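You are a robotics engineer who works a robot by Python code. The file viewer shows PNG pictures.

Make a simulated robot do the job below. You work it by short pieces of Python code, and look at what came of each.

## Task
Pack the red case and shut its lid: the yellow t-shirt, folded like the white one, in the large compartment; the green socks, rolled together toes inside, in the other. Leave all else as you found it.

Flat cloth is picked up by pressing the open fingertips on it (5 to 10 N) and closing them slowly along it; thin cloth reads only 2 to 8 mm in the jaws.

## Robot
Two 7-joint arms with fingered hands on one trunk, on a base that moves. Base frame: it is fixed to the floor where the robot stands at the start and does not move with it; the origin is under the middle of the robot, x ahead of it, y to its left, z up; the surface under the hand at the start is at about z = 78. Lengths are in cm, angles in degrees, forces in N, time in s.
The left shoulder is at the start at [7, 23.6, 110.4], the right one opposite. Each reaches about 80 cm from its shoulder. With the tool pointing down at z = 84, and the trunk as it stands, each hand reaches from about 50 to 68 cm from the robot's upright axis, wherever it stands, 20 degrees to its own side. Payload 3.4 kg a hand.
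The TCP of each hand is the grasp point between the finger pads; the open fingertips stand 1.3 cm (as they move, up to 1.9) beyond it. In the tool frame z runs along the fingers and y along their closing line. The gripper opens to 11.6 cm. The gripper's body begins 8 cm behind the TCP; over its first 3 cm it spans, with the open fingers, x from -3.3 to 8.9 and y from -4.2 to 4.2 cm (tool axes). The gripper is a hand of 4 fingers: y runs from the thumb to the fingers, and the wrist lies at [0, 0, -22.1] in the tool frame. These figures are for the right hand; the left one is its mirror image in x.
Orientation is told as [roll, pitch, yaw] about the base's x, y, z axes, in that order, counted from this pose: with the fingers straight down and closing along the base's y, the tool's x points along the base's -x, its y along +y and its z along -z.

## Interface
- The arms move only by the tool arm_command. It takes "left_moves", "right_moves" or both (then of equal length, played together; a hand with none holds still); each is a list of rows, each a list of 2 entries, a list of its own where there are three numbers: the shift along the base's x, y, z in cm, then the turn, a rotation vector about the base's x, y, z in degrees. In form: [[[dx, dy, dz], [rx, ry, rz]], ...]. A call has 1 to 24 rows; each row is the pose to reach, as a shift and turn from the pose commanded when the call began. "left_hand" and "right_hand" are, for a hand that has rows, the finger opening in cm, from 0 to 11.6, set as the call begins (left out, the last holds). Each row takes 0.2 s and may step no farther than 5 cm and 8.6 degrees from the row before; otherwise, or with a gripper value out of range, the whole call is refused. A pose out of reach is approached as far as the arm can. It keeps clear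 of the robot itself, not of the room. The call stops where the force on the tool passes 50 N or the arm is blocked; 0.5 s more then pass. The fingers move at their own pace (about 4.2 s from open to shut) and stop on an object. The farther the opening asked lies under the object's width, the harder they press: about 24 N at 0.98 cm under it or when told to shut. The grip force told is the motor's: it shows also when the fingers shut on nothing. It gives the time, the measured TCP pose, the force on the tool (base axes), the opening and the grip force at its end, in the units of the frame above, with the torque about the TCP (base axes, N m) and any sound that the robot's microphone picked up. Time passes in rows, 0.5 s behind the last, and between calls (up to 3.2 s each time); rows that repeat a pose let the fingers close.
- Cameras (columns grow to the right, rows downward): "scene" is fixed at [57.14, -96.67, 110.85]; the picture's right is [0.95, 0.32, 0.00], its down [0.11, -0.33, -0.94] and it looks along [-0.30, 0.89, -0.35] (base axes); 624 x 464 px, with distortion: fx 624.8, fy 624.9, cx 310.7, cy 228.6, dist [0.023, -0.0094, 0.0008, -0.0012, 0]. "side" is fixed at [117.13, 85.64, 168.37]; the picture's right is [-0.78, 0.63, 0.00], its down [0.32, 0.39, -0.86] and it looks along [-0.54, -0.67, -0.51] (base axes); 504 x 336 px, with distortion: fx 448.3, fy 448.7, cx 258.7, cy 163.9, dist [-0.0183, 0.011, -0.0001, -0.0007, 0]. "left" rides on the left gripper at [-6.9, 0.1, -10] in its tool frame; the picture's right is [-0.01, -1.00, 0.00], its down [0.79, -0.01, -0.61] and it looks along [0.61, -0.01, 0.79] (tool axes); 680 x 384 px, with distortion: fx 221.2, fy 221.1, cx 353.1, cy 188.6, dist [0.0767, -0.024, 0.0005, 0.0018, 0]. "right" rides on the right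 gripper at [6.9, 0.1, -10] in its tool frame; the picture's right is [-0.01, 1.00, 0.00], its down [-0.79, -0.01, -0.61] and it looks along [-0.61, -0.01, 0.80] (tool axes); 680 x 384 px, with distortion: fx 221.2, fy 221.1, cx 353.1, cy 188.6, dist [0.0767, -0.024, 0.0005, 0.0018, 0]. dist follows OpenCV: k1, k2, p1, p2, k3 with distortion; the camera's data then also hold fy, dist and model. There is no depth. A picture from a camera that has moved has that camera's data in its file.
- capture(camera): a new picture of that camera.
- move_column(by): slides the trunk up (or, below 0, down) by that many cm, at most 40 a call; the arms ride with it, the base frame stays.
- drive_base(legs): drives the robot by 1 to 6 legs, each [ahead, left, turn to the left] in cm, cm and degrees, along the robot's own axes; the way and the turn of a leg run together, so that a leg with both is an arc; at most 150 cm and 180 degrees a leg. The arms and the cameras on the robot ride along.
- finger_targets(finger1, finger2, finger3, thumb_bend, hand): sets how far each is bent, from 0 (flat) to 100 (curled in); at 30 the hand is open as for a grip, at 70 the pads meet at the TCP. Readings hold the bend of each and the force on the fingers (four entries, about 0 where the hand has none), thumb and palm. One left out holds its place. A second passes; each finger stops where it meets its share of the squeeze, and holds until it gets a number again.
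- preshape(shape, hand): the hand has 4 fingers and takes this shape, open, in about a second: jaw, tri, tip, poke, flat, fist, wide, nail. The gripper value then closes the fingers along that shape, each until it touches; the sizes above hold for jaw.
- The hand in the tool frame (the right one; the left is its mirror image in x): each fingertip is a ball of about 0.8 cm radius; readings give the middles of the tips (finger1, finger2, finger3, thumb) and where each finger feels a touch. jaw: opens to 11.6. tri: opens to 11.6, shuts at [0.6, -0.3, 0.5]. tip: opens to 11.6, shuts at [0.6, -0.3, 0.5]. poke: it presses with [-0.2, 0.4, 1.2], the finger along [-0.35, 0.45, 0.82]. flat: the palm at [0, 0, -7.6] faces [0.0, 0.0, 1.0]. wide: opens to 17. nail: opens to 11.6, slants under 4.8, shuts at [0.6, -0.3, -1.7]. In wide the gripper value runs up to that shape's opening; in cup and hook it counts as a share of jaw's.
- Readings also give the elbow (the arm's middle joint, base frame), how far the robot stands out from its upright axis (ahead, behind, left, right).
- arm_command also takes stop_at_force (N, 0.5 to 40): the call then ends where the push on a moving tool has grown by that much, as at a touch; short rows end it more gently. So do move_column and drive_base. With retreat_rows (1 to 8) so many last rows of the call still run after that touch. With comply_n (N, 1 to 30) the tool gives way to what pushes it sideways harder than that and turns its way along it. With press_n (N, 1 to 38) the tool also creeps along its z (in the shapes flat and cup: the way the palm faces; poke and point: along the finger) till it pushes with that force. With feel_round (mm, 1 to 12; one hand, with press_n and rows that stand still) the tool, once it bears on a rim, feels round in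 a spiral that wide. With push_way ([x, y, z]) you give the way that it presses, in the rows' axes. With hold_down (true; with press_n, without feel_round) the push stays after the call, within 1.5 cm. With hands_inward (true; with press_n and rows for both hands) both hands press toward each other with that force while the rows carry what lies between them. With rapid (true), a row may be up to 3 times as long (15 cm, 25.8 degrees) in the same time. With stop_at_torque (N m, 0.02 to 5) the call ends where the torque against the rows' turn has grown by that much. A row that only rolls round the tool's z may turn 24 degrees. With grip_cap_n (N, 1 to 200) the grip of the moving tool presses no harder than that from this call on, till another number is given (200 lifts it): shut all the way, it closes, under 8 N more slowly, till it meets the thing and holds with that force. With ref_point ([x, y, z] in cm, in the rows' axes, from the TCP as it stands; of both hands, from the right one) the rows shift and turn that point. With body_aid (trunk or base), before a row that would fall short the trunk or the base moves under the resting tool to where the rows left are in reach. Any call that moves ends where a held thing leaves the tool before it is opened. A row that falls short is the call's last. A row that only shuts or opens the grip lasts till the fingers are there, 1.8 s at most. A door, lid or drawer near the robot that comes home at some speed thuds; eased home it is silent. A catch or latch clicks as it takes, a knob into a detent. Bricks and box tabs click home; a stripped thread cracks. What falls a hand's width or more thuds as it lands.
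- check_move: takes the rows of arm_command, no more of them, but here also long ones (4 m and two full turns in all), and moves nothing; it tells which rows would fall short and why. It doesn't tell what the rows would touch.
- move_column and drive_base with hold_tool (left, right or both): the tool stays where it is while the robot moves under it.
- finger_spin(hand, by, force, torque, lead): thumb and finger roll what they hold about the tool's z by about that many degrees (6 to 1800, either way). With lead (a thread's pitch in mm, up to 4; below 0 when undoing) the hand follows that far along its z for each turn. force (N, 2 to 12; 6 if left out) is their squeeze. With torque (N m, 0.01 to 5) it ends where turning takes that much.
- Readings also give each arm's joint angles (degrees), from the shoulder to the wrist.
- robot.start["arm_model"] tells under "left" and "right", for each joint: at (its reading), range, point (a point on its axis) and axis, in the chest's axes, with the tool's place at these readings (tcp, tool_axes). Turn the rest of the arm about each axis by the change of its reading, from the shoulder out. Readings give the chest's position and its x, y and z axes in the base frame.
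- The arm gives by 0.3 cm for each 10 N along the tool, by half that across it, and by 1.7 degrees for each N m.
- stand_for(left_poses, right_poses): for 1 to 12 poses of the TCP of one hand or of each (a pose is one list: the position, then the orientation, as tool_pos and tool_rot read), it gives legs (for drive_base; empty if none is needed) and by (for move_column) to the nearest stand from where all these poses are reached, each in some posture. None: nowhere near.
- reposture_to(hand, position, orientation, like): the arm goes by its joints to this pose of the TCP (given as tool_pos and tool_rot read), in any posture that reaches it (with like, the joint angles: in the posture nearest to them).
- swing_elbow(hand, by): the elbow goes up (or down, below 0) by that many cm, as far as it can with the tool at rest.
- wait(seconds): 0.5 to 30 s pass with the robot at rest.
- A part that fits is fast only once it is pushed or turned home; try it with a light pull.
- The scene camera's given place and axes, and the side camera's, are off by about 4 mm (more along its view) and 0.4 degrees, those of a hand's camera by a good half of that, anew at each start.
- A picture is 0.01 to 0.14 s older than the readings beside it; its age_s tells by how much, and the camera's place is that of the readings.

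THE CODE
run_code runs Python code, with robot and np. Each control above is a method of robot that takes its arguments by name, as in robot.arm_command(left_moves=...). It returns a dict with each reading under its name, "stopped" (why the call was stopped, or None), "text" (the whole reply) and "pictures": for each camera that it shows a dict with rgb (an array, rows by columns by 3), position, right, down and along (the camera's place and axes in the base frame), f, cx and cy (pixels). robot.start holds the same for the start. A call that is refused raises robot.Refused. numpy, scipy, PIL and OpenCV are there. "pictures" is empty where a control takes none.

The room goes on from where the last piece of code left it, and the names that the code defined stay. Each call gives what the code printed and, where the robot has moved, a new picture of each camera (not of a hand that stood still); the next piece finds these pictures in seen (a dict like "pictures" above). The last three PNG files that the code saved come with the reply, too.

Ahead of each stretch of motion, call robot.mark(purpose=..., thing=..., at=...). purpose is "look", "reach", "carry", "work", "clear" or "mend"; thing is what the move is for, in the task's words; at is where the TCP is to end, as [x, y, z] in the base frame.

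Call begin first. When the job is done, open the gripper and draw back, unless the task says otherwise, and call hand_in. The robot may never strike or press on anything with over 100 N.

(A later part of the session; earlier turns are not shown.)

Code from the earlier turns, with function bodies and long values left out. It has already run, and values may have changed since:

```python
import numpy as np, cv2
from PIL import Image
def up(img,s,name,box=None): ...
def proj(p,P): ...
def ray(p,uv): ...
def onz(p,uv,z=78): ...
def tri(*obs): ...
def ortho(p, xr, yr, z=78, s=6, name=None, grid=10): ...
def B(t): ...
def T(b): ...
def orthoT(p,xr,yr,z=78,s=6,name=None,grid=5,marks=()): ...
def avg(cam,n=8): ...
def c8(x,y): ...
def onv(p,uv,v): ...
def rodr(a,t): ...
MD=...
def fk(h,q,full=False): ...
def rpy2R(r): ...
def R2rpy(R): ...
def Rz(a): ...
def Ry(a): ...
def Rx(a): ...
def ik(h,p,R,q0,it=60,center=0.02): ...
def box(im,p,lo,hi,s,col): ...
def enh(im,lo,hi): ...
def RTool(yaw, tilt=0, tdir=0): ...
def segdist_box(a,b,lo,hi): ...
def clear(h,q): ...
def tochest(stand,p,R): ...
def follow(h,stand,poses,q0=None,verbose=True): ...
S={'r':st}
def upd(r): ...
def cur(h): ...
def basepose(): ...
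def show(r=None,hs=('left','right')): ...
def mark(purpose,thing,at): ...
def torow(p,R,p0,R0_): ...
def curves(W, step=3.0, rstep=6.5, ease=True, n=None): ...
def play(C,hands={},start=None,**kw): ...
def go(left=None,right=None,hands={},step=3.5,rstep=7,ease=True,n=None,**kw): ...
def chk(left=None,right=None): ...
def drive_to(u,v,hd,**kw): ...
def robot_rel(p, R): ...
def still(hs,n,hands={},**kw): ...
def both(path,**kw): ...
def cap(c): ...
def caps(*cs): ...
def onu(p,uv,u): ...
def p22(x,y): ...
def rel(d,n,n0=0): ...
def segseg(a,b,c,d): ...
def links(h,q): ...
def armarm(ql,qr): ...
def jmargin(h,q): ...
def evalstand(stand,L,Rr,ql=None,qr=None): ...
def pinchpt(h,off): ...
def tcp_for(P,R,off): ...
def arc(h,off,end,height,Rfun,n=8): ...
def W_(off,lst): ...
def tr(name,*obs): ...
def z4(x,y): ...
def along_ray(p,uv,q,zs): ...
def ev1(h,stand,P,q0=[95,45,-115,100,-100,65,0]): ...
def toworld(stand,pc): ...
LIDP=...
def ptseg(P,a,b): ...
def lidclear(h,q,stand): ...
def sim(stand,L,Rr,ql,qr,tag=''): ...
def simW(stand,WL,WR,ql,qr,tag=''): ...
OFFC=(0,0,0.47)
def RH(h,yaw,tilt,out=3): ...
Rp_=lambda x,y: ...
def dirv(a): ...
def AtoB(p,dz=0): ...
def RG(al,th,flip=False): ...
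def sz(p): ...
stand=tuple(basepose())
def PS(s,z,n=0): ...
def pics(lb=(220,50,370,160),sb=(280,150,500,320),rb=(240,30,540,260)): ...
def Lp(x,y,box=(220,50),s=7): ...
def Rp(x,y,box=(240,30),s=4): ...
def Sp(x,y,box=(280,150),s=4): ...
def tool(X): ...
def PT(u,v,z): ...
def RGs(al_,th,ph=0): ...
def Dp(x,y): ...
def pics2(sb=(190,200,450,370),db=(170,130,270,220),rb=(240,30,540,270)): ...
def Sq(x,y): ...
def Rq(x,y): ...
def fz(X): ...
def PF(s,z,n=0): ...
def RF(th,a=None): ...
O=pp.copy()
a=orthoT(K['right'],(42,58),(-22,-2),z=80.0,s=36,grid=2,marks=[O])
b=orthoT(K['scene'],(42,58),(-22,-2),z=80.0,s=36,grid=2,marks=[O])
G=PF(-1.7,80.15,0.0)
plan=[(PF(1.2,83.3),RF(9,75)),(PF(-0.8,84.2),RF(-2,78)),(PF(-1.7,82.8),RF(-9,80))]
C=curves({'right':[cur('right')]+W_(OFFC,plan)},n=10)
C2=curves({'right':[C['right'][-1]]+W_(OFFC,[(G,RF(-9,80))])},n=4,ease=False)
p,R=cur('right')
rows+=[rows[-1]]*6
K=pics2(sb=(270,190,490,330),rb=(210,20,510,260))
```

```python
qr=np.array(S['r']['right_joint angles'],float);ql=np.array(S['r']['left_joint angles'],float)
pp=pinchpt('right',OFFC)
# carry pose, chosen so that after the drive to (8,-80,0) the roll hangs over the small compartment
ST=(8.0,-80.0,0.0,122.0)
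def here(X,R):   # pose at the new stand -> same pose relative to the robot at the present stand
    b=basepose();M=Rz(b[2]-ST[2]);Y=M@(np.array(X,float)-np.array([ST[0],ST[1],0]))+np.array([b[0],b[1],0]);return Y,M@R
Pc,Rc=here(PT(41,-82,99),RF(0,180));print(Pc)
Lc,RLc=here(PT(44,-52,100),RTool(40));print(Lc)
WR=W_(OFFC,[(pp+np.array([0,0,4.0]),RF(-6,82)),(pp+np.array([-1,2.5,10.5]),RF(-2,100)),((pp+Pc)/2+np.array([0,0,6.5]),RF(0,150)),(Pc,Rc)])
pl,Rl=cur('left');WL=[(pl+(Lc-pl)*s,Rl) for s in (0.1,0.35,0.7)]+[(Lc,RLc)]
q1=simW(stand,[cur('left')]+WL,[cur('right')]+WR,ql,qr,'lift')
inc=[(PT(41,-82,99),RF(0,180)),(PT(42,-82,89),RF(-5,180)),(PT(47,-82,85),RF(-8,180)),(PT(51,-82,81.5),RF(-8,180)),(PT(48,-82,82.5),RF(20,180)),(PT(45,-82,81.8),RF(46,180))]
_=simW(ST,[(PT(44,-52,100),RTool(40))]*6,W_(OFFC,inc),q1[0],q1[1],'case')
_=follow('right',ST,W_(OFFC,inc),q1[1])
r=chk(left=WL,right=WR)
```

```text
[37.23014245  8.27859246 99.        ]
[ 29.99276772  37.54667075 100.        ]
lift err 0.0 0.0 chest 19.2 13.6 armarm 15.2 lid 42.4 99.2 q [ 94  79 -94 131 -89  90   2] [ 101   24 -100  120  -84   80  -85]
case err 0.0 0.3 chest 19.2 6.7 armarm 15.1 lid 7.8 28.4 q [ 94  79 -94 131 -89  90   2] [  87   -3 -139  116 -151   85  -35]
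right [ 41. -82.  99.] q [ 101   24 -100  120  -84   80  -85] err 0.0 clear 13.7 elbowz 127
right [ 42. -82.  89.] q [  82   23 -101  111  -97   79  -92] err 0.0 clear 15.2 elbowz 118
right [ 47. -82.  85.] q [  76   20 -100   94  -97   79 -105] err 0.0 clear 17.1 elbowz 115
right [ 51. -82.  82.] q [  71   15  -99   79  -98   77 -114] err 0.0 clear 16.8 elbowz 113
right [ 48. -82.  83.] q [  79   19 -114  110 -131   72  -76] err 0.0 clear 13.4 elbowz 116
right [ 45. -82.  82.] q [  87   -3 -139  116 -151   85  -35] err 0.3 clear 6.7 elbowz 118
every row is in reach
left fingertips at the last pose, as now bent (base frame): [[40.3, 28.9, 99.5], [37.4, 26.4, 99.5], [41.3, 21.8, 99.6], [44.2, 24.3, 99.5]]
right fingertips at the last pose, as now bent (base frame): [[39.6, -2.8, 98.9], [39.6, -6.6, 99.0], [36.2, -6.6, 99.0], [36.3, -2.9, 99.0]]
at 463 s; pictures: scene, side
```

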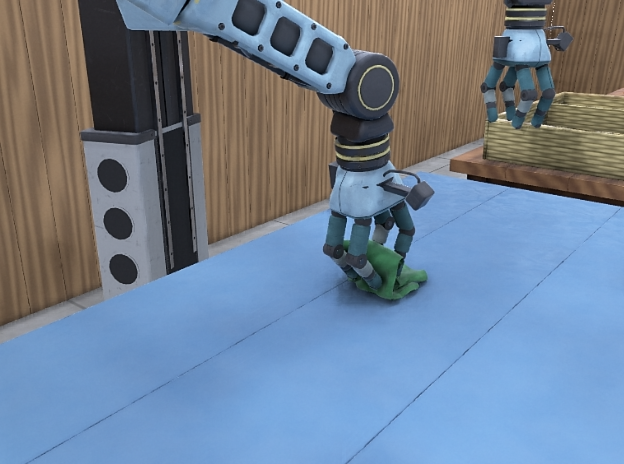

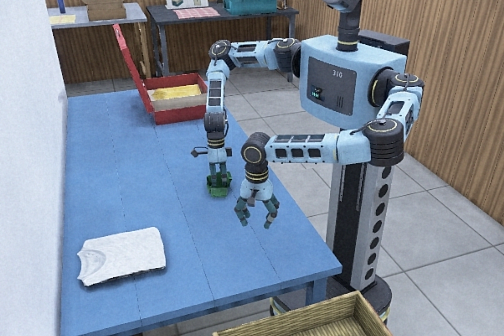

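```python
print(S['r']['trunk travel left (down, up)'],S['r']['stands out'])
def bar(a,v=-97.0,r=34.5,h=1.5):
    a=np.radians(a);return np.array([63.7-r*np.cos(a)+h*np.sin(a),v,85+r*np.sin(a)+h*np.cos(a)])
OFFB=np.array([0,0,-0.8])
def lidpath(p0=60,p1=48): return W_(OFFB,[(bar(a),RF(90-(p1+(p0-p1)*a/104),180)) for a in np.linspace(104,0,14)])
for st in ((4,-66,0,122),(2,-62,0,122),(4,-66,0,130),(2,-62,0,130),(4,-70,0,134),(0,-66,0,128),(6,-60,0,130)):
    o1=follow('right',st,W_(OFFC,inc),q1[1],False)
    o2=follow('right',st,lidpath(),o1[-1][0],False)
    print(st,'place err %.1f chest %.1f lid %.1f'%(max(o[1] for o in o1),min(o[2] for o in o1),min(lidclear('right',o[0],st) for o in o1)),np.round(o1[3][0]).astype(int),np.round(o1[-1][0]).astype(int),
      '| lid err %.1f chest %.1f'%(max(o[1] for o in o2),min(o[2] for o in o2)),np.round(o2[0][0]).astype(int),np.round(o2[-1][0]).astype(int))
```

```text
[-72.7, 21.3] [58.0, 26.0, 42.0, 56.0]
(4, -66, 0, 122) place err 4.8 chest 9.1 lid 7.6 [  72   34  -97   82  -96   76 -131] [  92   26 -144  127 -161   75  -41] | lid err 30.8 chest 16.3 [ 108   36  -95   54  -91   74 -161] [  98  144 -144  141 -161   30 -152]
(2, -62, 0, 122) place err 8.3 chest 11.0 lid 7.6 [  72   36  -97   77  -95   76 -138] [  92   40 -144  126 -161   68  -50] | lid err 24.6 chest 17.9 [ 106   31  -92   36  -90   74 -169] [  98  144 -144  141 -161   28 -151]
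(4, -66, 0, 130) place err 7.8 chest 11.7 lid 7.6 [  64   27  -99   68  -99   69 -136] [  81   18 -144  111 -161   72  -34] | lid err 35.6 chest 17.6 [ 102   40  -99   61  -93   65 -157] [ 108  144 -144  140 -161   26 -161]
(2, -62, 0, 130) place err 9.3 chest 13.6 lid 7.6 [  64   29  -99   63  -96   68 -144] [  81   28 -144  111 -161   66  -38] | lid err 21.2 chest 17.4 [  99   37  -96   49  -91   65 -167] [ 109  144 -144  134 -161   24 -159]
(4, -70, 0, 134) place err 7.2 chest 12.2 lid 7.6 [  59   16  -99   55 -100   65 -137] [  73    8 -144   99 -161   71  -31] | lid err 31.5 chest 8.5 [  99   37 -101   64  -96   61 -150] [  68   56 -144  136 -161   78  -51]
(0, -66, 0, 128) place err 6.0 chest 13.4 lid 7.6 [  66   22  -97   57  -95   71 -143] [  85   21 -144  110 -161   66  -39] | lid err 21.9 chest 17.0 [ 100   28  -95   39  -91   67 -167] [ 112  144 -144  141 -161   32 -155]
(6, -60, 0, 130) place err 11.3 chest 11.8 lid 7.6 [  63   39  -99   77 -100   67 -138] [  80   32 -144  118 -161   71  -38] | lid err 19.6 chest 18.5 [ 102   49  -98   65  -92   65 -162] [ 101  144 -144  131 -161   15 -160]
at 463 s; pictures: none, as the robot has not moved
```

```python
inc0=[(PT(50,-82,99),RF(-10,0)),(PT(49,-82,89),RF(-10,0)),(PT(44.5,-82,85),RF(-10,0)),(PT(40,-82,81.5),RF(-5,0)),(PT(41.5,-82,82.2),RF(20,0)),(PT(43.5,-82,81.6),RF(42,0))]
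def lidpath2(p0=60,p1=48,flip=False,yaw=0): return W_(OFFB,[(bar(a),Rz(yaw)@RG(180,90-(p1+(p0-p1)*a/104),flip)) for a in np.linspace(104,0,14)])
for st in ((4,-66,0,122),(8,-70,0,122),(10,-75,0,122),(10,-66,0,122),(10,-80,0,122),(6,-76,0,122),(10,-70,0,128),(10,-60,-10,122),(10,-70,15,122)):
    o1=follow('right',st,W_(OFFC,inc0),qr,False)
    o2=follow('right',st,lidpath2(),o1[0][0],False)
    print(st,'place err %.1f chest %.1f lid %.1f'%(max(o[1] for o in o1),min(o[2] for o in o1),min(lidclear('right',o[0],st) for o in o1)),np.round(o1[3][0]).astype(int),np.round(o1[-1][0]).astype(int),
      '| lid err %.1f chest %.1f'%(max(o[1] for o in o2),min(o[2] for o in o2)),np.round(o2[0][0]).astype(int),np.round(o2[-1][0]).astype(int))
```

```text
(4, -66, 0, 122) place err 0.0 chest 13.9 lid 3.2 [  66   52 -100  121 -124   73   77] [  73   20 -110   56  -65   95   33] | lid err 40.6 chest 3.3 [  78   13   -8   52 -161   99  169] [ -63  -20   25  141 -140   50  140]
(8, -70, 0, 122) place err 0.0 chest 10.6 lid 3.2 [  67   45 -105  126 -128   75   88] [  72   22 -107   69  -67   91   44] | lid err 56.4 chest 1.2 [  68   10   -5   73 -161  110  169] [ -63  -20   15  141 -141   41  133]
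(10, -75, 0, 122) place err 0.0 chest 9.5 lid 3.2 [  69   33 -108  124 -127   77   98] [  70   17 -105   70  -67   89   50] | lid err 61.7 chest 0.0 [  65    4   -7   82 -161  112  169] [ -63  -19   -3  141 -158   29  143]
(10, -66, 0, 122) place err 0.1 chest 9.2 lid 3.2 [  63   56 -104  132 -132   75   85] [  71   31 -106   78  -70   90   44] | lid err 36.6 chest 3.8 [  66   14   -2   78 -161  112  169] [ -63  -20   30  141 -123   47  123]
(10, -80, 0, 122) place err 0.0 chest 9.7 lid 3.2 [  70   22 -109  117 -124   78  103] [  69    7 -105   62  -66   90   52] | lid err 52.2 chest 8.8 [ 112   33  -96   78  -94   78 -135] [  94  144 -144  141 -161   36 -146]
(6, -76, 0, 122) place err 0.0 chest 12.3 lid 3.2 [  70   31 -106  116 -123   76   93] [  71    8 -107   53  -63   93   42] | lid err 51.7 chest -0.0 [  72    4   -9   66 -161  106  169] [ -63  -20   -4  141 -161   35  146]
(10, -70, 0, 128) place err 0.1 chest 10.7 lid 3.2 [  61   42 -110  120 -136   70   92] [  62   19 -103   62  -74   89   41] | lid err 48.2 chest 1.3 [  55    9   -2   85 -161  109  169] [ -63  -20   16  141 -128   33  119]
(10, -60, -10, 122) place err 0.0 chest 12.1 lid 3.2 [  63   56 -100  127 -127   72   68] [  74   21 -111   66  -69   94   32] | lid err 27.1 chest 17.0 [ 131   21 -144   56  -36   55  169] [  98  144 -144  141 -136   25  169]
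(10, -70, 15, 122) place err 0.2 chest 6.5 lid 3.2 [  57   65 -103  140 -138   76   99] [ 64  50 -98  93 -73  86  54] | lid err 60.8 chest 8.0 [ 116   73  -95   96  -99   85 -143] [ 167  144  -42  141    6  112 -116]
at 463 s; pictures: none, as the robot has not moved
```

```python
import time
def best(h,st,path,seeds,rev=True):
    res=[]
    for s in seeds:
        P=path[::-1] if rev else path
        pc,Rc=tochest(st,*P[0]);q,e=ik(h,pc,Rc,s)
        if e>1: continue
        o=follow(h,st,P,q,False)
        if rev:o=o[::-1]
        m=MD[h]['rng'];Q=np.array([x[0] for x in o])
        res.append((round(max(x[1] for x in o),1),-round(float(np.min(np.minimum(Q-m[:,0],m[:,1]-Q)))),round(min(x[2] for x in o),1),round(float(np.abs(np.diff(Q,axis=0)).max())),np.round(Q[0]).astype(int).tolist(),np.round(Q[-1]).astype(int).tolist()))
    res.sort();return res[:1]
seeds=[[66,52,-100,121,-124,73,77],[66,52,-100,121,-124,73,-100],[15,120,-35,125,-53,57,90],[15,120,-35,125,-53,57,-90],[-20,30,0,120,0,-40,0],[0,60,-30,130,-140,40,90]]
t0=time.time()
for st in ((10,-70,0,140),(10,-60,0,140),(4,-70,0,135),(10,-78,0,140)):
    for p0,p1 in ((65,62),(55,45)):
        for flip in (False,True):
            print(st,p0,p1,flip,best('right',st,lidpath2(p0,p1,flip),seeds))
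print(time.time()-t0)
```

```text
(10, -70, 0, 140) 65 62 False [(np.float64(20.4), -3, np.float64(2.1), 19, [43, 9, -3, 82, -161, 99, 169], [-55, -19, 18, 117, -152, 37, 136])]
(10, -70, 0, 140) 65 62 True [(np.float64(22.1), -3, np.float64(2.3), 40, [-62, 144, 41, 81, -76, 44, 38], [-56, -17, 17, 117, -152, 36, -42])]
(10, -70, 0, 140) 55 45 False [(np.float64(26.9), -3, np.float64(1.7), 23, [35, 8, 0, 92, -161, 91, 169], [-60, -11, 14, 107, -99, 16, 93])]
(10, -70, 0, 140) 55 45 True [(np.float64(27.5), -3, np.float64(1.7), 47, [-58, 142, 34, 91, -95, 33, 57], [-60, -11, 14, 108, -99, 16, -87])]
(10, -60, 0, 140) 65 62 False [(np.float64(6.4), -3, np.float64(5.9), 16, [46, 19, 3, 74, -161, 97, 169], [-48, -11, 33, 111, -137, 46, 128])]
(10, -60, 0, 140) 65 62 True [(np.float64(6.7), -3, np.float64(6.9), 35, [-57, 140, 27, 75, -59, 38, 16], [-49, -8, 31, 111, -137, 45, -49])]
(10, -60, 0, 140) 55 45 False [(np.float64(8.3), -3, np.float64(5.4), 15, [37, 17, 7, 85, -161, 89, 169], [-50, -10, 33, 102, -98, 34, 93])]
(10, -60, 0, 140) 55 45 True [(np.float64(8.7), -3, np.float64(5.7), 34, [-53, 136, 23, 85, -76, 25, 31], [-50, -10, 33, 102, -98, 34, -87])]
(4, -70, 0, 135) 65 62 False [(np.float64(15.6), -3, np.float64(5.5), 37, [-63, 144, 49, 60, 112, -53, 24], [-52, -3, 8, 127, 11, -47, -11])]
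(4, -70, 0, 135) 65 62 True [(np.float64(17.9), -3, np.float64(10.7), 19, [-63, 144, 49, 60, 112, -53, -156], [-6, 74, -67, 127, -15, -52, -87])]
(4, -70, 0, 135) 55 45 False [(np.float64(22.2), -3, np.float64(1.9), 22, [52, 9, -5, 72, -161, 88, 169], [-56, -15, 15, 120, -135, 25, 126])]
(4, -70, 0, 135) 55 45 True [(np.float64(23.9), -3, np.float64(2.4), 48, [-63, 144, 47, 71, -80, 41, 36], [-56, -14, 14, 120, -136, 25, -52])]
(10, -78, 0, 140) 65 62 False [(np.float64(20.2), -3, np.float64(6.5), 30, [81, 37, -81, 81, 65, -74, 45], [-17, 53, -67, 117, -30, -59, 92])]
(10, -78, 0, 140) 65 62 True [(np.float64(20.3), -3, np.float64(6.5), 26, [90, 37, -95, 81, 73, -67, -132], [-11, 54, -74, 117, -29, -61, -85])]
(10, -78, 0, 140) 55 45 False [(np.float64(24.7), -3, np.float64(6.8), 32, [74, 41, -76, 91, 51, -70, 51], [-29, 46, -60, 107, -63, -56, 107])]
(10, -78, 0, 140) 55 45 True [(np.float64(24.8), -3, np.float64(6.8), 29, [87, 42, -94, 91, 59, -63, -123], [-18, 50, -74, 107, -59, -62, -68])]
9.291425704956055
at 463 s; pictures: none, as the robot has not moved
```

```python
for st in ((10,-50,0,122),(10,-50,0,132),(10,-44,0,126),(8,-54,0,130),(10,-50,-15,128)):
    o1=follow('right',st,W_(OFFC,inc0),qr,False)
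    print(st,'place err %.1f chest %.1f lid %.1f'%(max(o[1] for o in o1),min(o[2] for o in o1),min(lidclear('right',o[0],st) for o in o1)),np.round(o1[3][0]).astype(int),np.round(o1[-1][0]).astype(int))
    for p0,p1 in ((60,62),(50,45),(40,60)):
        for flip in (False,True):
            print('   ',p0,p1,flip,best('right',st,lidpath2(p0,p1,flip),seeds[:4],False),best('right',st,lidpath2(p0,p1,flip),seeds[:4],True))
```

```text
(10, -50, 0, 122) place err 0.0 chest 16.7 lid 3.2 [  28   88  -69  132 -125   59   53] [  72   50 -108   77  -75   94   26]
    60 62 False [(np.float64(8.2), -3, np.float64(20.7), 61, [-40, 144, 10, 56, -27, 54, 165], [44, 130, -112, 132, -7, -3, 83])] [(np.float64(8.2), -3, np.float64(20.7), 72, [-40, 144, 10, 56, -27, 54, 165], [43, 130, -111, 132, -21, -4, 98])]
    60 62 True [(np.float64(7.0), -3, np.float64(21.9), 56, [-45, 133, 34, 57, -53, 61, -5], [36, 128, -107, 132, -58, -7, -43])] [(np.float64(27.1), -3, np.float64(20.6), 37, [-39, 144, -17, 61, -161, -50, 147], [0, 126, -86, 132, -75, -25, -14])]
    50 45 False [(np.float64(5.8), -3, np.float64(7.6), 17, [63, 34, 3, 70, -150, 98, 166], [-43, -12, 66, 126, -107, 72, 117])] [(np.float64(11.9), -3, np.float64(20.9), 70, [-31, 144, 0, 71, -19, 37, 161], [20, 119, -110, 127, -87, -42, 164])]
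    50 45 True [(np.float64(11.7), -3, np.float64(21.7), 108, [-37, 127, 28, 71, -58, 47, 0], [73, 143, -134, 126, 9, 9, -132])] [(np.float64(11.7), -3, np.float64(21.7), 108, [98, 65, -79, 71, -97, 69, 6], [73, 143, -134, 126, 9, 9, -132])]
    40 60 False [(np.float64(5.7), -3, np.float64(8.6), 18, [54, 30, 13, 81, -151, 92, 164], [-39, -7, 64, 131, -124, 84, 131])] [(np.float64(9.2), -3, np.float64(21.2), 87, [-25, 143, -7, 81, -4, 21, 147], [48, 131, -115, 131, -25, -3, 99])]
    40 60 True [(np.float64(9.1), -3, np.float64(21.7), 58, [-30, 121, 21, 81, -66, 34, 6], [46, 131, -114, 131, -43, -3, -63])] [(np.float64(23.2), -3, np.float64(21.2), 36, [-26, 144, -13, 82, -161, -21, 132], [-2, 125, -85, 131, -76, -29, -13])]
(10, -50, 0, 132) place err 0.1 chest 19.7 lid 3.2 [  32   75  -85  114 -135   50   56] [  56   37 -101   53  -81   89   16]
    60 62 False [(np.float64(1.8), -3, np.float64(21.0), 33, [-45, 144, 4, 65, -20, 39, 161], [33, 105, -114, 116, -59, -21, 141])] [(np.float64(1.8), -3, np.float64(21.0), 36, [-45, 144, 4, 65, -20, 39, 161], [33, 105, -114, 116, -59, -21, 141])]
    60 62 True [(np.float64(3.8), -3, np.float64(23.3), 28, [-49, 133, 23, 65, -47, 44, -6], [86, 126, -144, 116, -141, 10, 22])] [(np.float64(0.1), -7, np.float64(23.4), 23, [90, 61, -81, 65, -96, 68, 4], [-9, 103, -78, 116, -64, -29, -26])]
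    50 45 False [(np.float64(0.3), -3, np.float64(21.1), 54, [-39, 144, -4, 76, -5, 22, 148], [-13, 95, -83, 108, 101, 52, -16])] [(np.float64(0.6), -3, np.float64(21.1), 117, [-39, 144, -4, 76, -5, 22, 148], [5, 95, -100, 109, -79, -51, 161])]
    50 45 True [(np.float64(11.7), -3, np.float64(22.4), 48, [-42, 128, 18, 76, -54, 30, 0], [100, 144, -144, 110, -30, 10, -108])] [(np.float64(6.4), -3, np.float64(21.2), 25, [-40, 144, -11, 77, -161, -22, 133], [-14, 95, -82, 108, -79, -52, -16])]
    40 60 False [(np.float64(0.2), -4, np.float64(22.3), 39, [-36, 139, -4, 85, 11, 9, 127], [32, 104, -114, 115, -64, -24, 146])] [(np.float64(0.2), -4, np.float64(22.2), 27, [-36, 139, -4, 85, 12, 9, 127], [32, 104, -114, 115, -64, -24, 146])]
    40 60 True [(np.float64(0.2), -6, np.float64(22.6), 31, [-38, 123, 13, 85, -66, 16, 9], [-10, 103, -78, 115, -67, -32, -24])] [(np.float64(2.3), -3, np.float64(21.2), 27, [-37, 144, -9, 85, -134, -10, 98], [-10, 103, -79, 115, -67, -32, -24])]
(10, -44, 0, 126) place err 0.0 chest 22.0 lid 3.2 [  18   90  -64  120 -122   47   43] [  65   49 -106   64  -79   93   13]
    60 62 False [(np.float64(0.9), -3, np.float64(21.7), 42, [-49, 141, 7, 45, -16, 55, 152], [7, 116, -91, 114, 85, 22, 5])] [(np.float64(0.9), -3, np.float64(21.7), 57, [-49, 141, 7, 45, -16, 55, 152], [40, 119, -112, 114, 57, 8, 22])]
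    60 62 True [(np.float64(0.1), -5, np.float64(22.6), 36, [100, 56, -84, 45, -90, 75, -12], [53, 122, -119, 114, 0, 5, -105])] [(np.float64(0.1), -5, np.float64(22.7), 46, [100, 56, -84, 45, -91, 75, -12], [52, 122, -118, 114, 0, 5, -105])]
    50 45 False [(np.float64(0.4), -5, np.float64(9.7), 16, [61, 41, 1, 60, -142, 89, 160], [-34, -3, 70, 108, -108, 74, 110])] [(np.float64(2.6), -3, np.float64(21.9), 76, [-39, 140, -2, 61, -8, 38, 146], [-12, 108, -86, 108, 91, 53, 0])]
    50 45 True [(np.float64(2.1), -3, np.float64(22.0), 80, [-42, 128, 19, 61, -40, 42, -18], [82, 135, -139, 109, 4, 16, -126])] [(np.float64(2.1), -3, np.float64(22.0), 82, [91, 66, -74, 61, -94, 65, -6], [82, 135, -139, 109, 4, 16, -126])]
    40 60 False [(np.float64(2.0), -3, np.float64(21.9), 51, [-33, 136, -5, 71, 2, 24, 134], [-4, 115, -84, 114, 90, 29, 3])] [(np.float64(2.0), -3, np.float64(21.9), 63, [-33, 136, -5, 71, 2, 24, 134], [3, 115, -89, 114, 87, 26, 3])]
    40 60 True [(np.float64(1.8), -3, np.float64(22.1), 52, [-35, 122, 15, 71, -44, 28, -17], [57, 123, -122, 114, 3, 5, -110])] [(np.float64(1.8), -3, np.float64(22.1), 55, [78, 72, -63, 71, -96, 54, -3], [57, 123, -122, 114, 3, 5, -110])]
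(8, -54, 0, 130) place err 0.1 chest 17.7 lid 3.2 [  44   70  -93  117 -134   56   61] [  60   32 -104   54  -77   91   20]
    60 62 False [(np.float64(4.9), -3, np.float64(22.3), 40, [102, 56, -97, 66, -91, 66, -169], [84, 125, -144, 125, -150, 17, -146])] [(np.float64(4.7), -3, np.float64(22.1), 62, [87, 55, -72, 63, 78, -73, 8], [23, 106, -102, 125, -41, -24, 125])]
    60 62 True [(np.float64(4.7), -3, np.float64(22.3), 19, [94, 55, -84, 63, -96, 70, 8], [88, 128, -144, 125, -151, 19, 31])] [(np.float64(4.9), -3, np.float64(22.0), 121, [94, 55, -84, 63, -96, 70, 8], [-7, 106, -76, 125, -47, -30, -43])]
    50 45 False [(np.float64(5.0), -3, np.float64(7.0), 15, [51, 27, 6, 75, -154, 91, 168], [-48, -12, 49, 118, -110, 54, 112])] [(np.float64(7.0), -3, np.float64(21.8), 59, [74, 61, -58, 76, 70, -66, 12], [11, 98, -101, 119, -72, -49, 151])]
    50 45 True [(np.float64(6.9), -3, np.float64(21.3), 80, [-45, 131, 25, 76, -60, 33, 9], [-12, 98, -80, 118, -71, -51, -27])] [(np.float64(6.9), -3, np.float64(21.7), 108, [88, 63, -80, 76, -102, 59, 14], [-12, 98, -81, 118, -71, -51, -27])]
    40 60 False [(np.float64(4.4), -3, np.float64(7.6), 12, [43, 23, 13, 84, -155, 83, 165], [-44, -9, 48, 124, -132, 67, 131])] [(np.float64(6.1), -3, np.float64(22.3), 64, [64, 66, -52, 85, 65, -54, 17], [24, 105, -104, 125, -47, -26, 130])]
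    40 60 True [(np.float64(6.0), -3, np.float64(22.4), 15, [84, 69, -80, 85, -108, 47, 21], [90, 132, -144, 125, -150, 17, 26])] [(np.float64(6.1), -3, np.float64(21.5), 68, [82, 69, -77, 85, -109, 48, 20], [-8, 105, -77, 125, -51, -32, -39])]
(10, -50, -15, 128) place err 0.1 chest 14.9 lid 3.2 [  55   60  -96  112 -126   61   47] [  64   12 -109   34  -78   97    8]
    60 62 False [(np.float64(64.5), -3, np.float64(11.3), 11, [98, 10, -70, 5, -100, 72, 157], [33, 20, -89, 5, -9, 112, 78])] [(np.float64(0.0), -8, np.float64(19.2), 46, [93, 21, -67, 27, 76, -74, -12], [4, 103, -65, 122, 0, -13, 83])]
    60 62 True [(np.float64(0.3), -8, np.float64(19.2), 30, [97, 22, -84, 27, -89, 70, -11], [65, 104, -118, 121, -139, 17, 31])] [(np.float64(0.0), -8, np.float64(19.2), 99, [97, 22, -84, 27, -89, 70, -11], [-13, 106, -52, 122, -16, -13, -79])]
    50 45 False [(np.float64(0.4), -3, np.float64(9.9), 20, [71, 18, -14, 50, -146, 81, 165], [-36, 0, 43, 117, -118, 64, 118])] [(np.float64(5.7), -3, np.float64(20.4), 37, [-63, 144, 45, 53, -48, 42, 169], [35, 100, -104, 118, -75, -23, 146])]
    50 45 True [(np.float64(0.4), -6, np.float64(22.0), 72, [93, 37, -82, 52, -94, 59, 0], [9, 100, -81, 117, -77, -27, -29])] [(np.float64(0.0), -6, np.float64(22.0), 41, [93, 37, -82, 52, -94, 59, 0], [0, 100, -73, 117, -76, -28, -28])]
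    40 60 False [(np.float64(0.4), -3, np.float64(11.6), 15, [60, 17, -5, 64, -150, 76, 163], [-33, 6, 38, 121, -135, 74, 135])] [(np.float64(3.0), -3, np.float64(20.3), 52, [-58, 144, 34, 65, -40, 23, 169], [11, 102, -74, 122, -9, -12, 89])]
    40 60 True [(np.float64(0.4), -7, np.float64(22.9), 16, [90, 45, -82, 65, -98, 47, 6], [70, 105, -124, 121, -140, 15, 31])] [(np.float64(0.0), -6, np.float64(22.2), 76, [90, 45, -82, 65, -98, 47, 6], [-9, 105, -56, 122, -25, -14, -71])]
at 463 s; pictures: none, as the robot has not moved
```

```python
ST=(10.0,-46.0,0.0,122.0)
Pc,Rc=here(PT(50,-82,97),RF(-10,0));print(Pc)
pp=pinchpt('right',OFFC)
WR=W_(OFFC,[(pp+np.array([0.2,0.6,4.0]),RF(-9,79)),(pp+np.array([1.0,0.8,10.0]),RF(-9,66)),(Pc,Rc)])
q1=simW(stand,[cur('left')]*4,[cur('right')]+WR,ql,qr,'lift')
b=basepose()
for s in np.linspace(0,1,6):
    st=tuple(np.array(b)*(1-s)+np.array(ST)*s);print(np.round(st,1),round(lidclear('right',q1[1],st),1),round(lidclear('left',q1[0],st),1))
mark('carry','green socks',tcp_for(PT(43.5,-82,81.6),RF(38,0),OFFC))
rows=rel((0,0,0.8),4,1);rows+=[rows[-1]]*2
r=upd(robot.arm_command(right_moves=rows,right_hand=0))
show(hs=('right',));print(S['r']['right_fingertips'])
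r=go(right=WR,step=1.8,rstep=6)
show(hs=('right',))
K=pics2(sb=(270,40,490,240),db=(160,90,270,200),rb=(210,20,510,300))
```

```text
[ 55.22989799 -21.40319995  97.        ]
lift err 0.0 0.0 chest 20.9 19.4 armarm 30.6 lid 42.6 98.8 q [ 86  31 -97  88 -92  80   8] [ 51  91 -57 125 -99  77  36]
[  5.5  -0.9  19.6 122.1] 44.6 98.8
[  6.4  -9.9  15.7 122.1] 34.3 86.5
[  7.3 -18.9  11.8 122. ] 24.2 74.1
[  8.2 -28.    7.8 122. ] 17.3 61.7
[  9.1 -37.    3.9 122. ] 12.4 49.1
[ 10. -46.   0. 122.] 13.1 36.6
t 465.2 stopped None base [  5.5  -0.9  19.6 122.1]
  right [ 49.35 -13.88  81.46] rpy [ -9.1  -0.2 169.9] F [-0.6  2.3  1.1] w 1.47 g 24.0 ff [0.1, 0.0, 0.1, 0.0, 0.1, 0.0] q [  71   74 -106  119 -111   54  -10] el [ 37. -42. 118.]
[[1.89, 1.23, 0.3], [-1.85, 1.08, 0.18], [-1.82, -1.16, 0.32], [1.8, -1.13, 0.33]]
t 468.7 stopped None base [  5.5  -0.9  19.6 122.1]
  right [ 55.2  -21.44  97.52] rpy [-10.    0.  109.9] F [-0.5  0.3  0.2] w 1.47 g 23.7 ff [0.1, 0.1, 0.1, 0.0, 0.0, 0.0] q [ 83  91 -88 126 -99  78  36] el [ 31. -46. 122.]
at 469 s; pictures: scene, right, side, a.png, b.png, c.png
```

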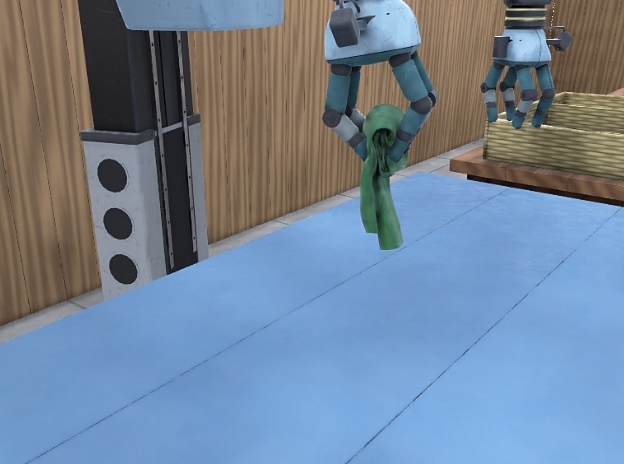

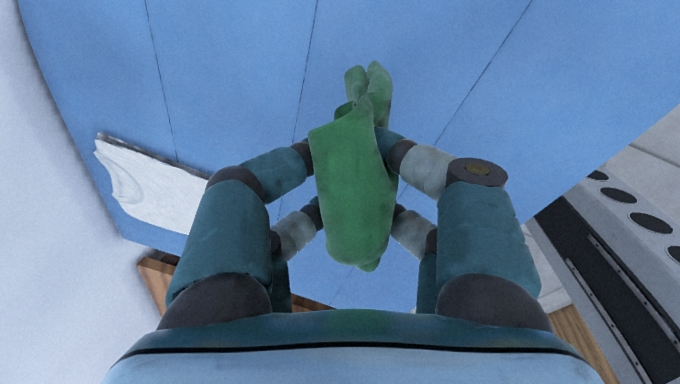

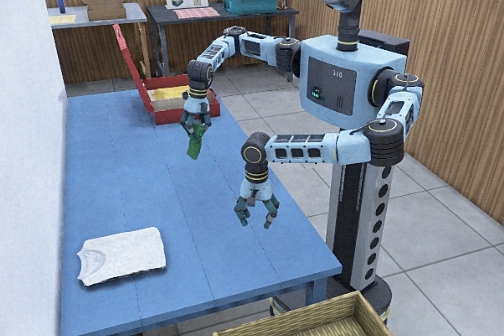

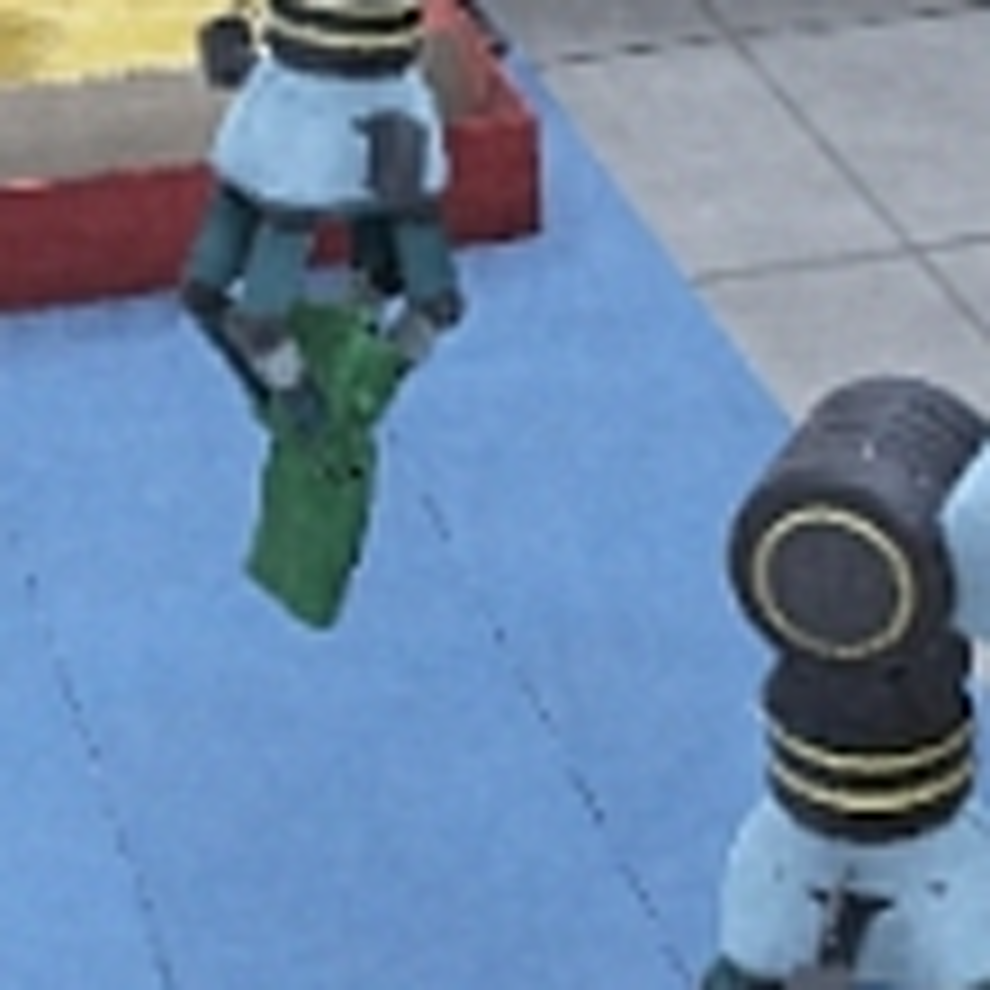

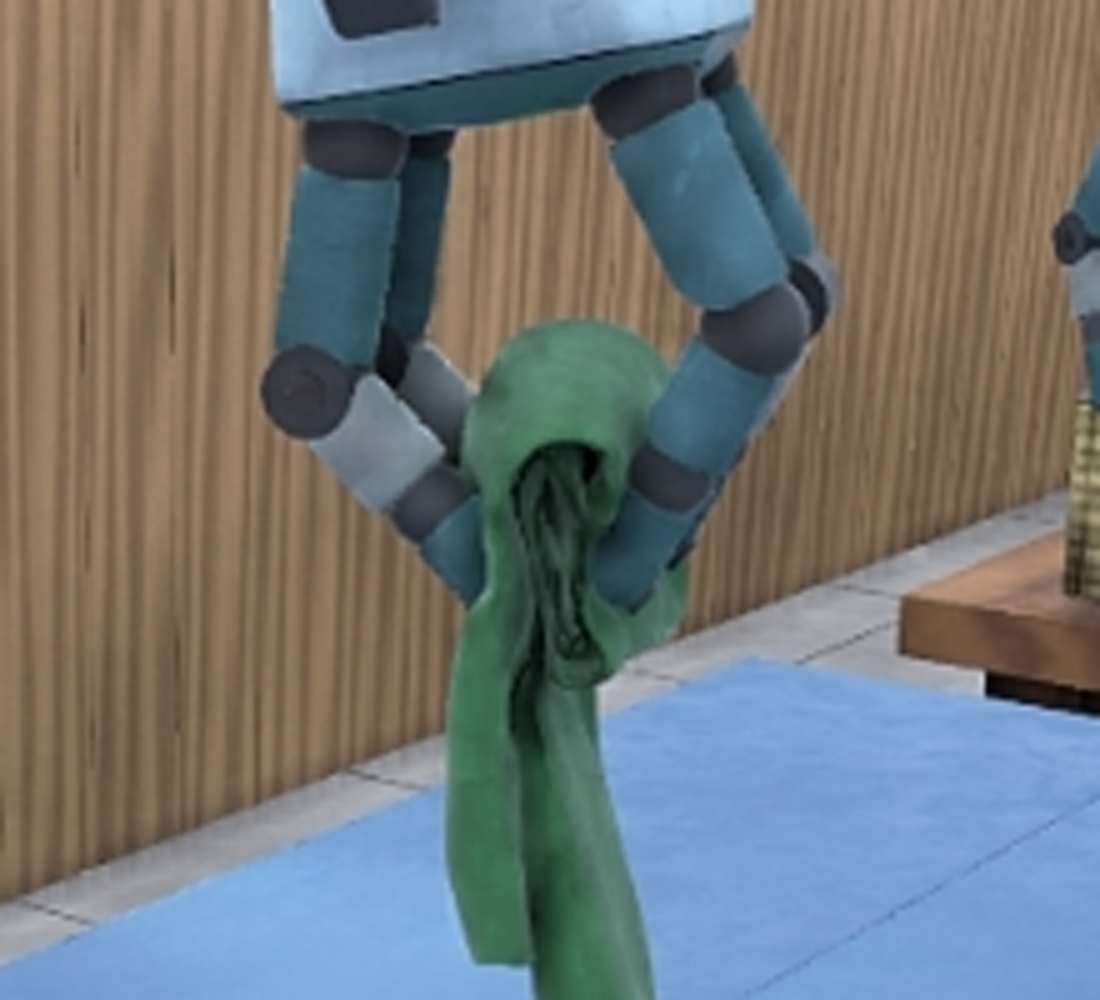

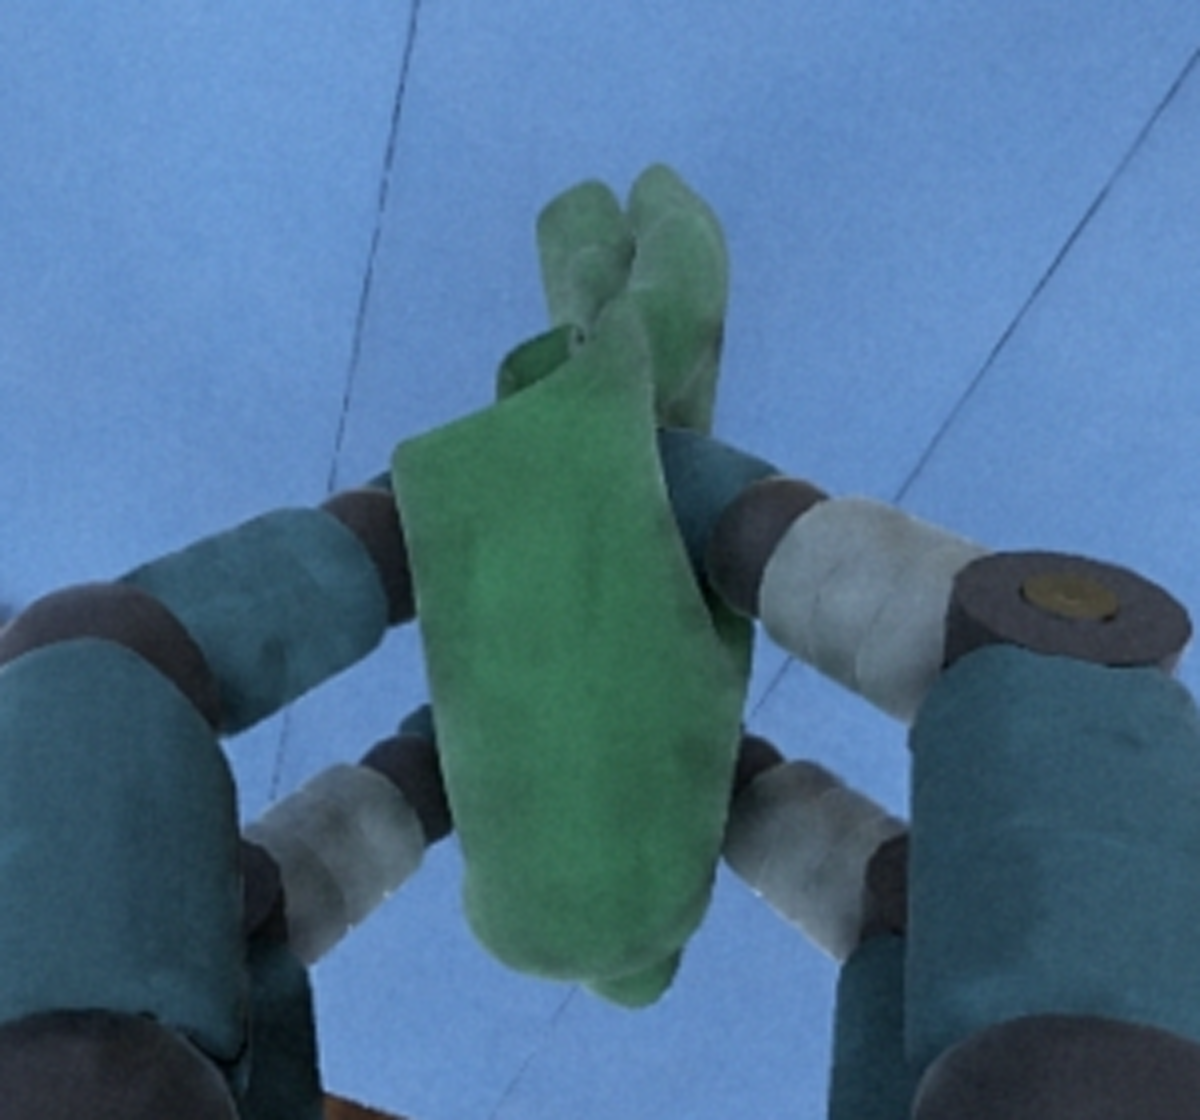

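```python
r=drive_to(10,-46,0)
show(hs=('left','right'));print(r['text'][:400])
K=caps('scene','side','left','right')
up(K['side']['rgb'],7,'a.png',(100,10,260,150))
up(K['right']['rgb'],2,'c.png')
```

```text
t 480.9 stopped None base [  9.8 -46.4   0.4 122.1]
  left [ 60.5  -34.55  92.87] rpy [ 0.   0.1 40.7] F [ 0.3 -0.3 -0.8] w 4.36 g 0.0 ff [0.1, 0.0, 0.1, 0.1, 0.0, 0.0] q [ 87  31 -98  88 -92  80   8] el [ 42. -11. 120.]
  right [ 50.29 -82.31  97.54] rpy [-10.    0.2  90.3] F [-0.2 -0.5  0.4] w 1.46 g 23.9 ff [0.0, 0.0, 0.1, 0.1, 0.0, 0.0] q [ 82  91 -88 126 -99  78  36] el [ 20. -97. 122.]
t: 480.9
left_tool_pos: [45.41, -52.84, 92.87]
left_tool_rot: [0.0, 0.1, 21.1]
left_contact_force: [0.2, -0.4, -0.8]
left_wrist_torque: [0.12, 0.03, -0.04]
left_gripper_width: 4.36
left_grasp_force: 0.0
left_shape: jaw
left_bend: [55.0, 55.0, 55.0, 55.0]
left_finger forces: [0.1, 0.0, 0.1, 0.1, 0.0, 0.0]
left_fingertips: [[-1.9, 3.03, 0.52], [1.9, 3.04, 0.49], [1.87, -2.94, 0.43], [-1.87, -2.99, 0
at 481 s; pictures: scene, right, left, side, a.png, c.png
```

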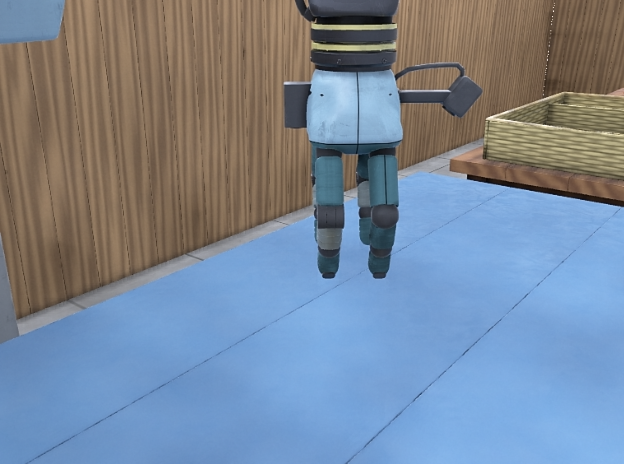

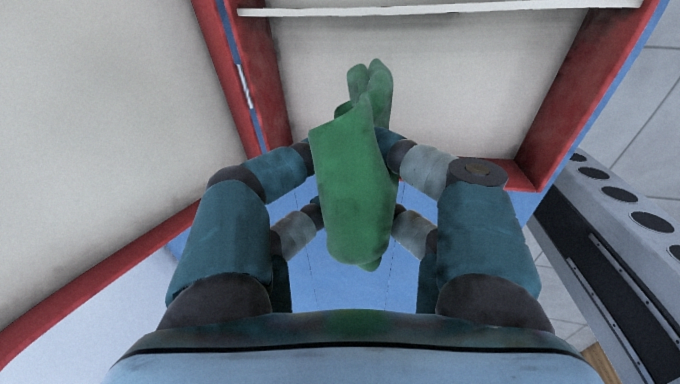

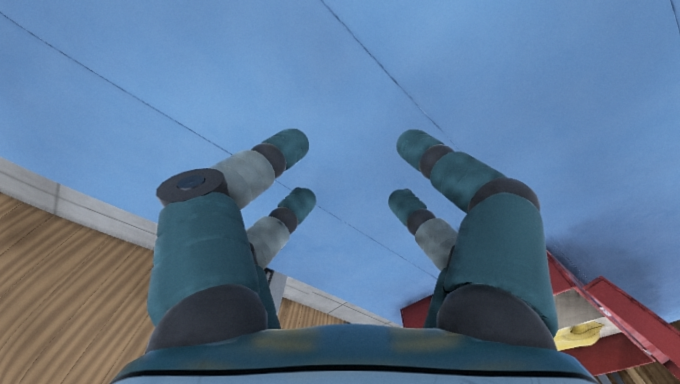

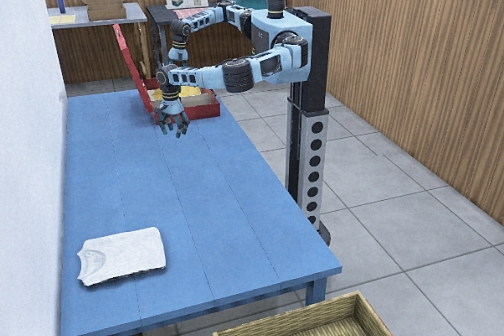

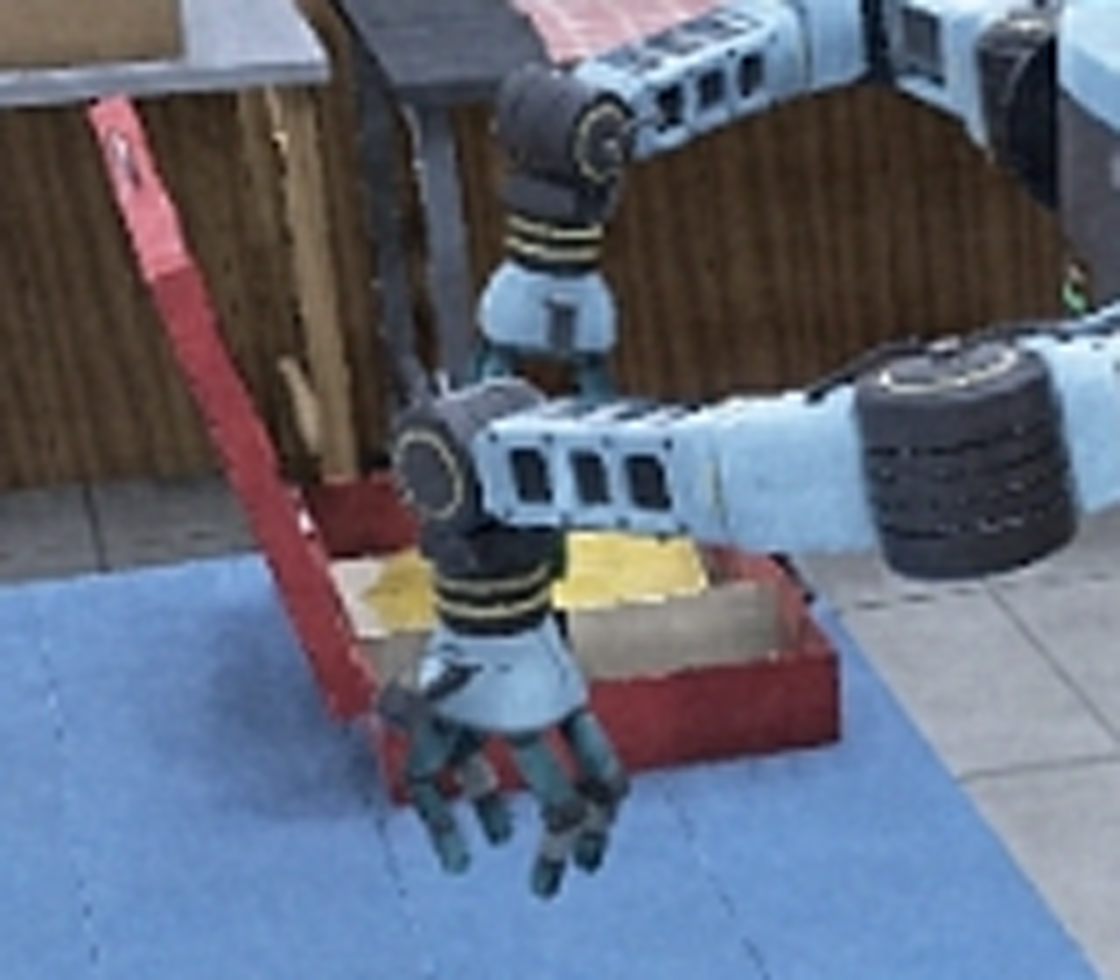

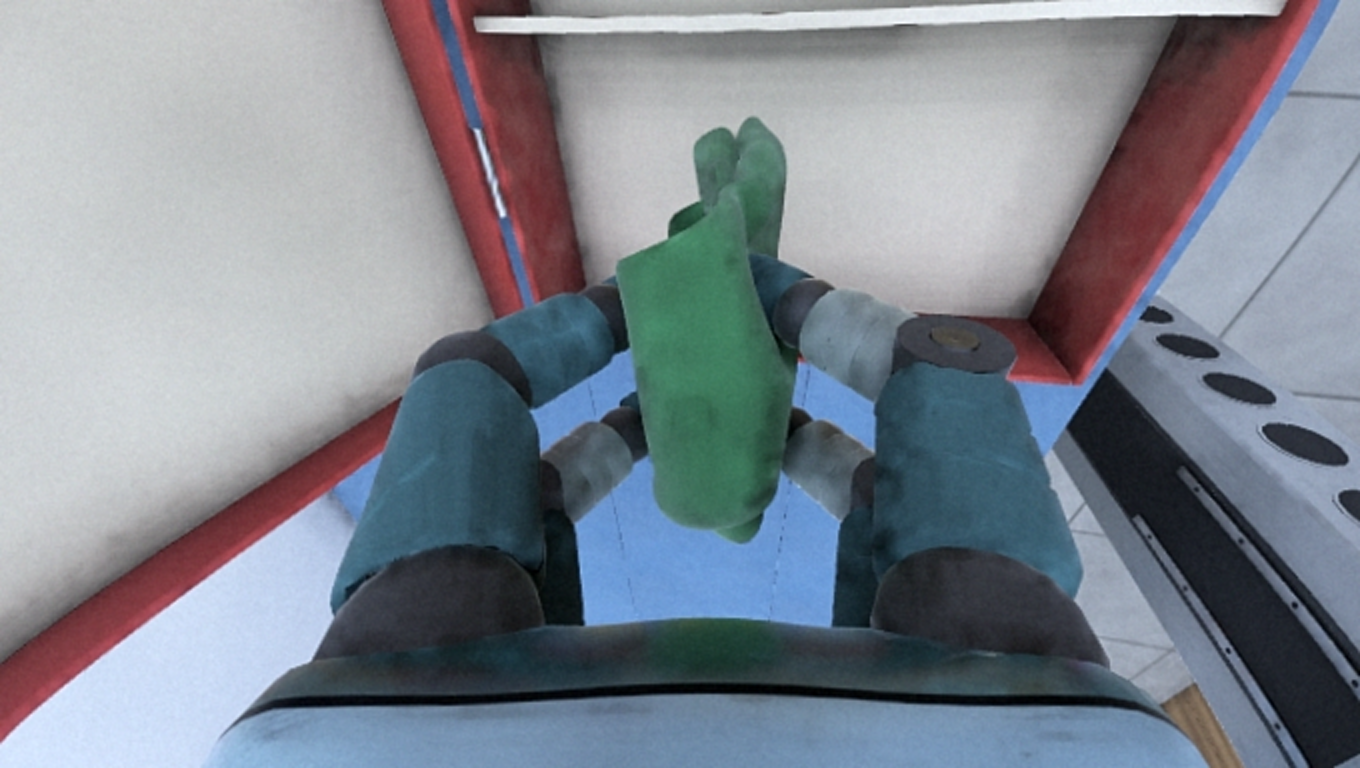

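```python
stand=tuple(basepose())
for nm,uv,z in (('floor front-left',(1030,320),78.8),('rim front-left inner',(1075,382),84.8),('floor back',(585,280),78.8),('floor back2',(538,40),78.8),('floor front2',(1175,20),78.8),('div top back',(477,24),84.3),('div top front',(1283,7),84.3),('rim back',(535,305),84.8)):
    print(nm,T(onz(K['right'],np.array([[uv[0]/2,uv[1]/2]]),z)[0]).round(1))
qr=np.array(S['r']['right_joint angles'],float);ql=np.array(S['r']['left_joint angles'],float)
inc0=[(PT(50.0,-82,91),RF(-10,0)),(PT(48.2,-82,87.6),RF(-14,0)),(PT(44.5,-82,84.6),RF(-14,0)),(PT(41,-82,82.2),RF(-8,0)),(PT(41.5,-82,82.4),RF(16,0)),(PT(43.3,-82,81.7),RF(40,0))]
W=W_(OFFC,inc0)
o=follow('right',stand,W,qr);print([round(lidclear('right',x[0],stand),1) for x in o])
_=simW(stand,[cur('left')]*7,[cur('right')]+W,ql,qr)
r=chk(right=W)
print(LIDP.min(0),LIDP.max(0))
```

```text
floor front-left [ 32.7 -74.6  78.8]
rim front-left inner [ 32.5 -74.3  84.8]
floor back [ 62.7 -75.3  78.8]
floor back2 [ 62.7 -89.   78.8]
floor front2 [ 33.1 -89.4  78.8]
div top back [ 62.6 -89.6  84.3]
div top front [ 33.  -89.8  84.3]
rim back [ 63.3 -76.3  84.8]
right [ 50. -82.  91.] q [  58   88  -75  123 -106   68   38] err 0.0 clear 23.1 elbowz 121
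right [ 48. -82.  88.] q [  41   92  -67  127 -116   58   43] err 0.0 clear 21.7 elbowz 122
right [ 44. -82.  85.] q [  26   96  -63  130 -124   50   49] err 0.0 clear 19.8 elbowz 123
right [ 41. -82.  83.] q [  16   95  -58  130 -122   50   49] err 0.0 clear 19.4 elbowz 123
right [ 42. -82.  83.] q [  46   78  -75  110 -100   80   33] err 0.0 clear 23.9 elbowz 117
right [ 44. -82.  82.] q [  72   55 -107   78  -78   94   22] err 0.0 clear 24.9 elbowz 116
[np.float64(11.7), np.float64(12.8), np.float64(15.8), np.float64(18.7), np.float64(15.1), np.float64(4.1)]
 err 0.0 0.0 chest 20.8 19.5 armarm 37.1 lid 4.1 36.2 q [ 86  30 -98  86 -92  81   7] [  72   55 -107   78  -78   94   22]
every row is in reach
right fingertips at the last pose, as now bent (base frame): [[11.8, -93.3, 82.6], [13.2, -89.8, 82.5], [14.8, -90.4, 81.1], [13.5, -93.7, 81.1]]
[  64. -122.   85.] [ 74.75 -75.3  116.  ]
at 481 s; pictures: scene, side
```

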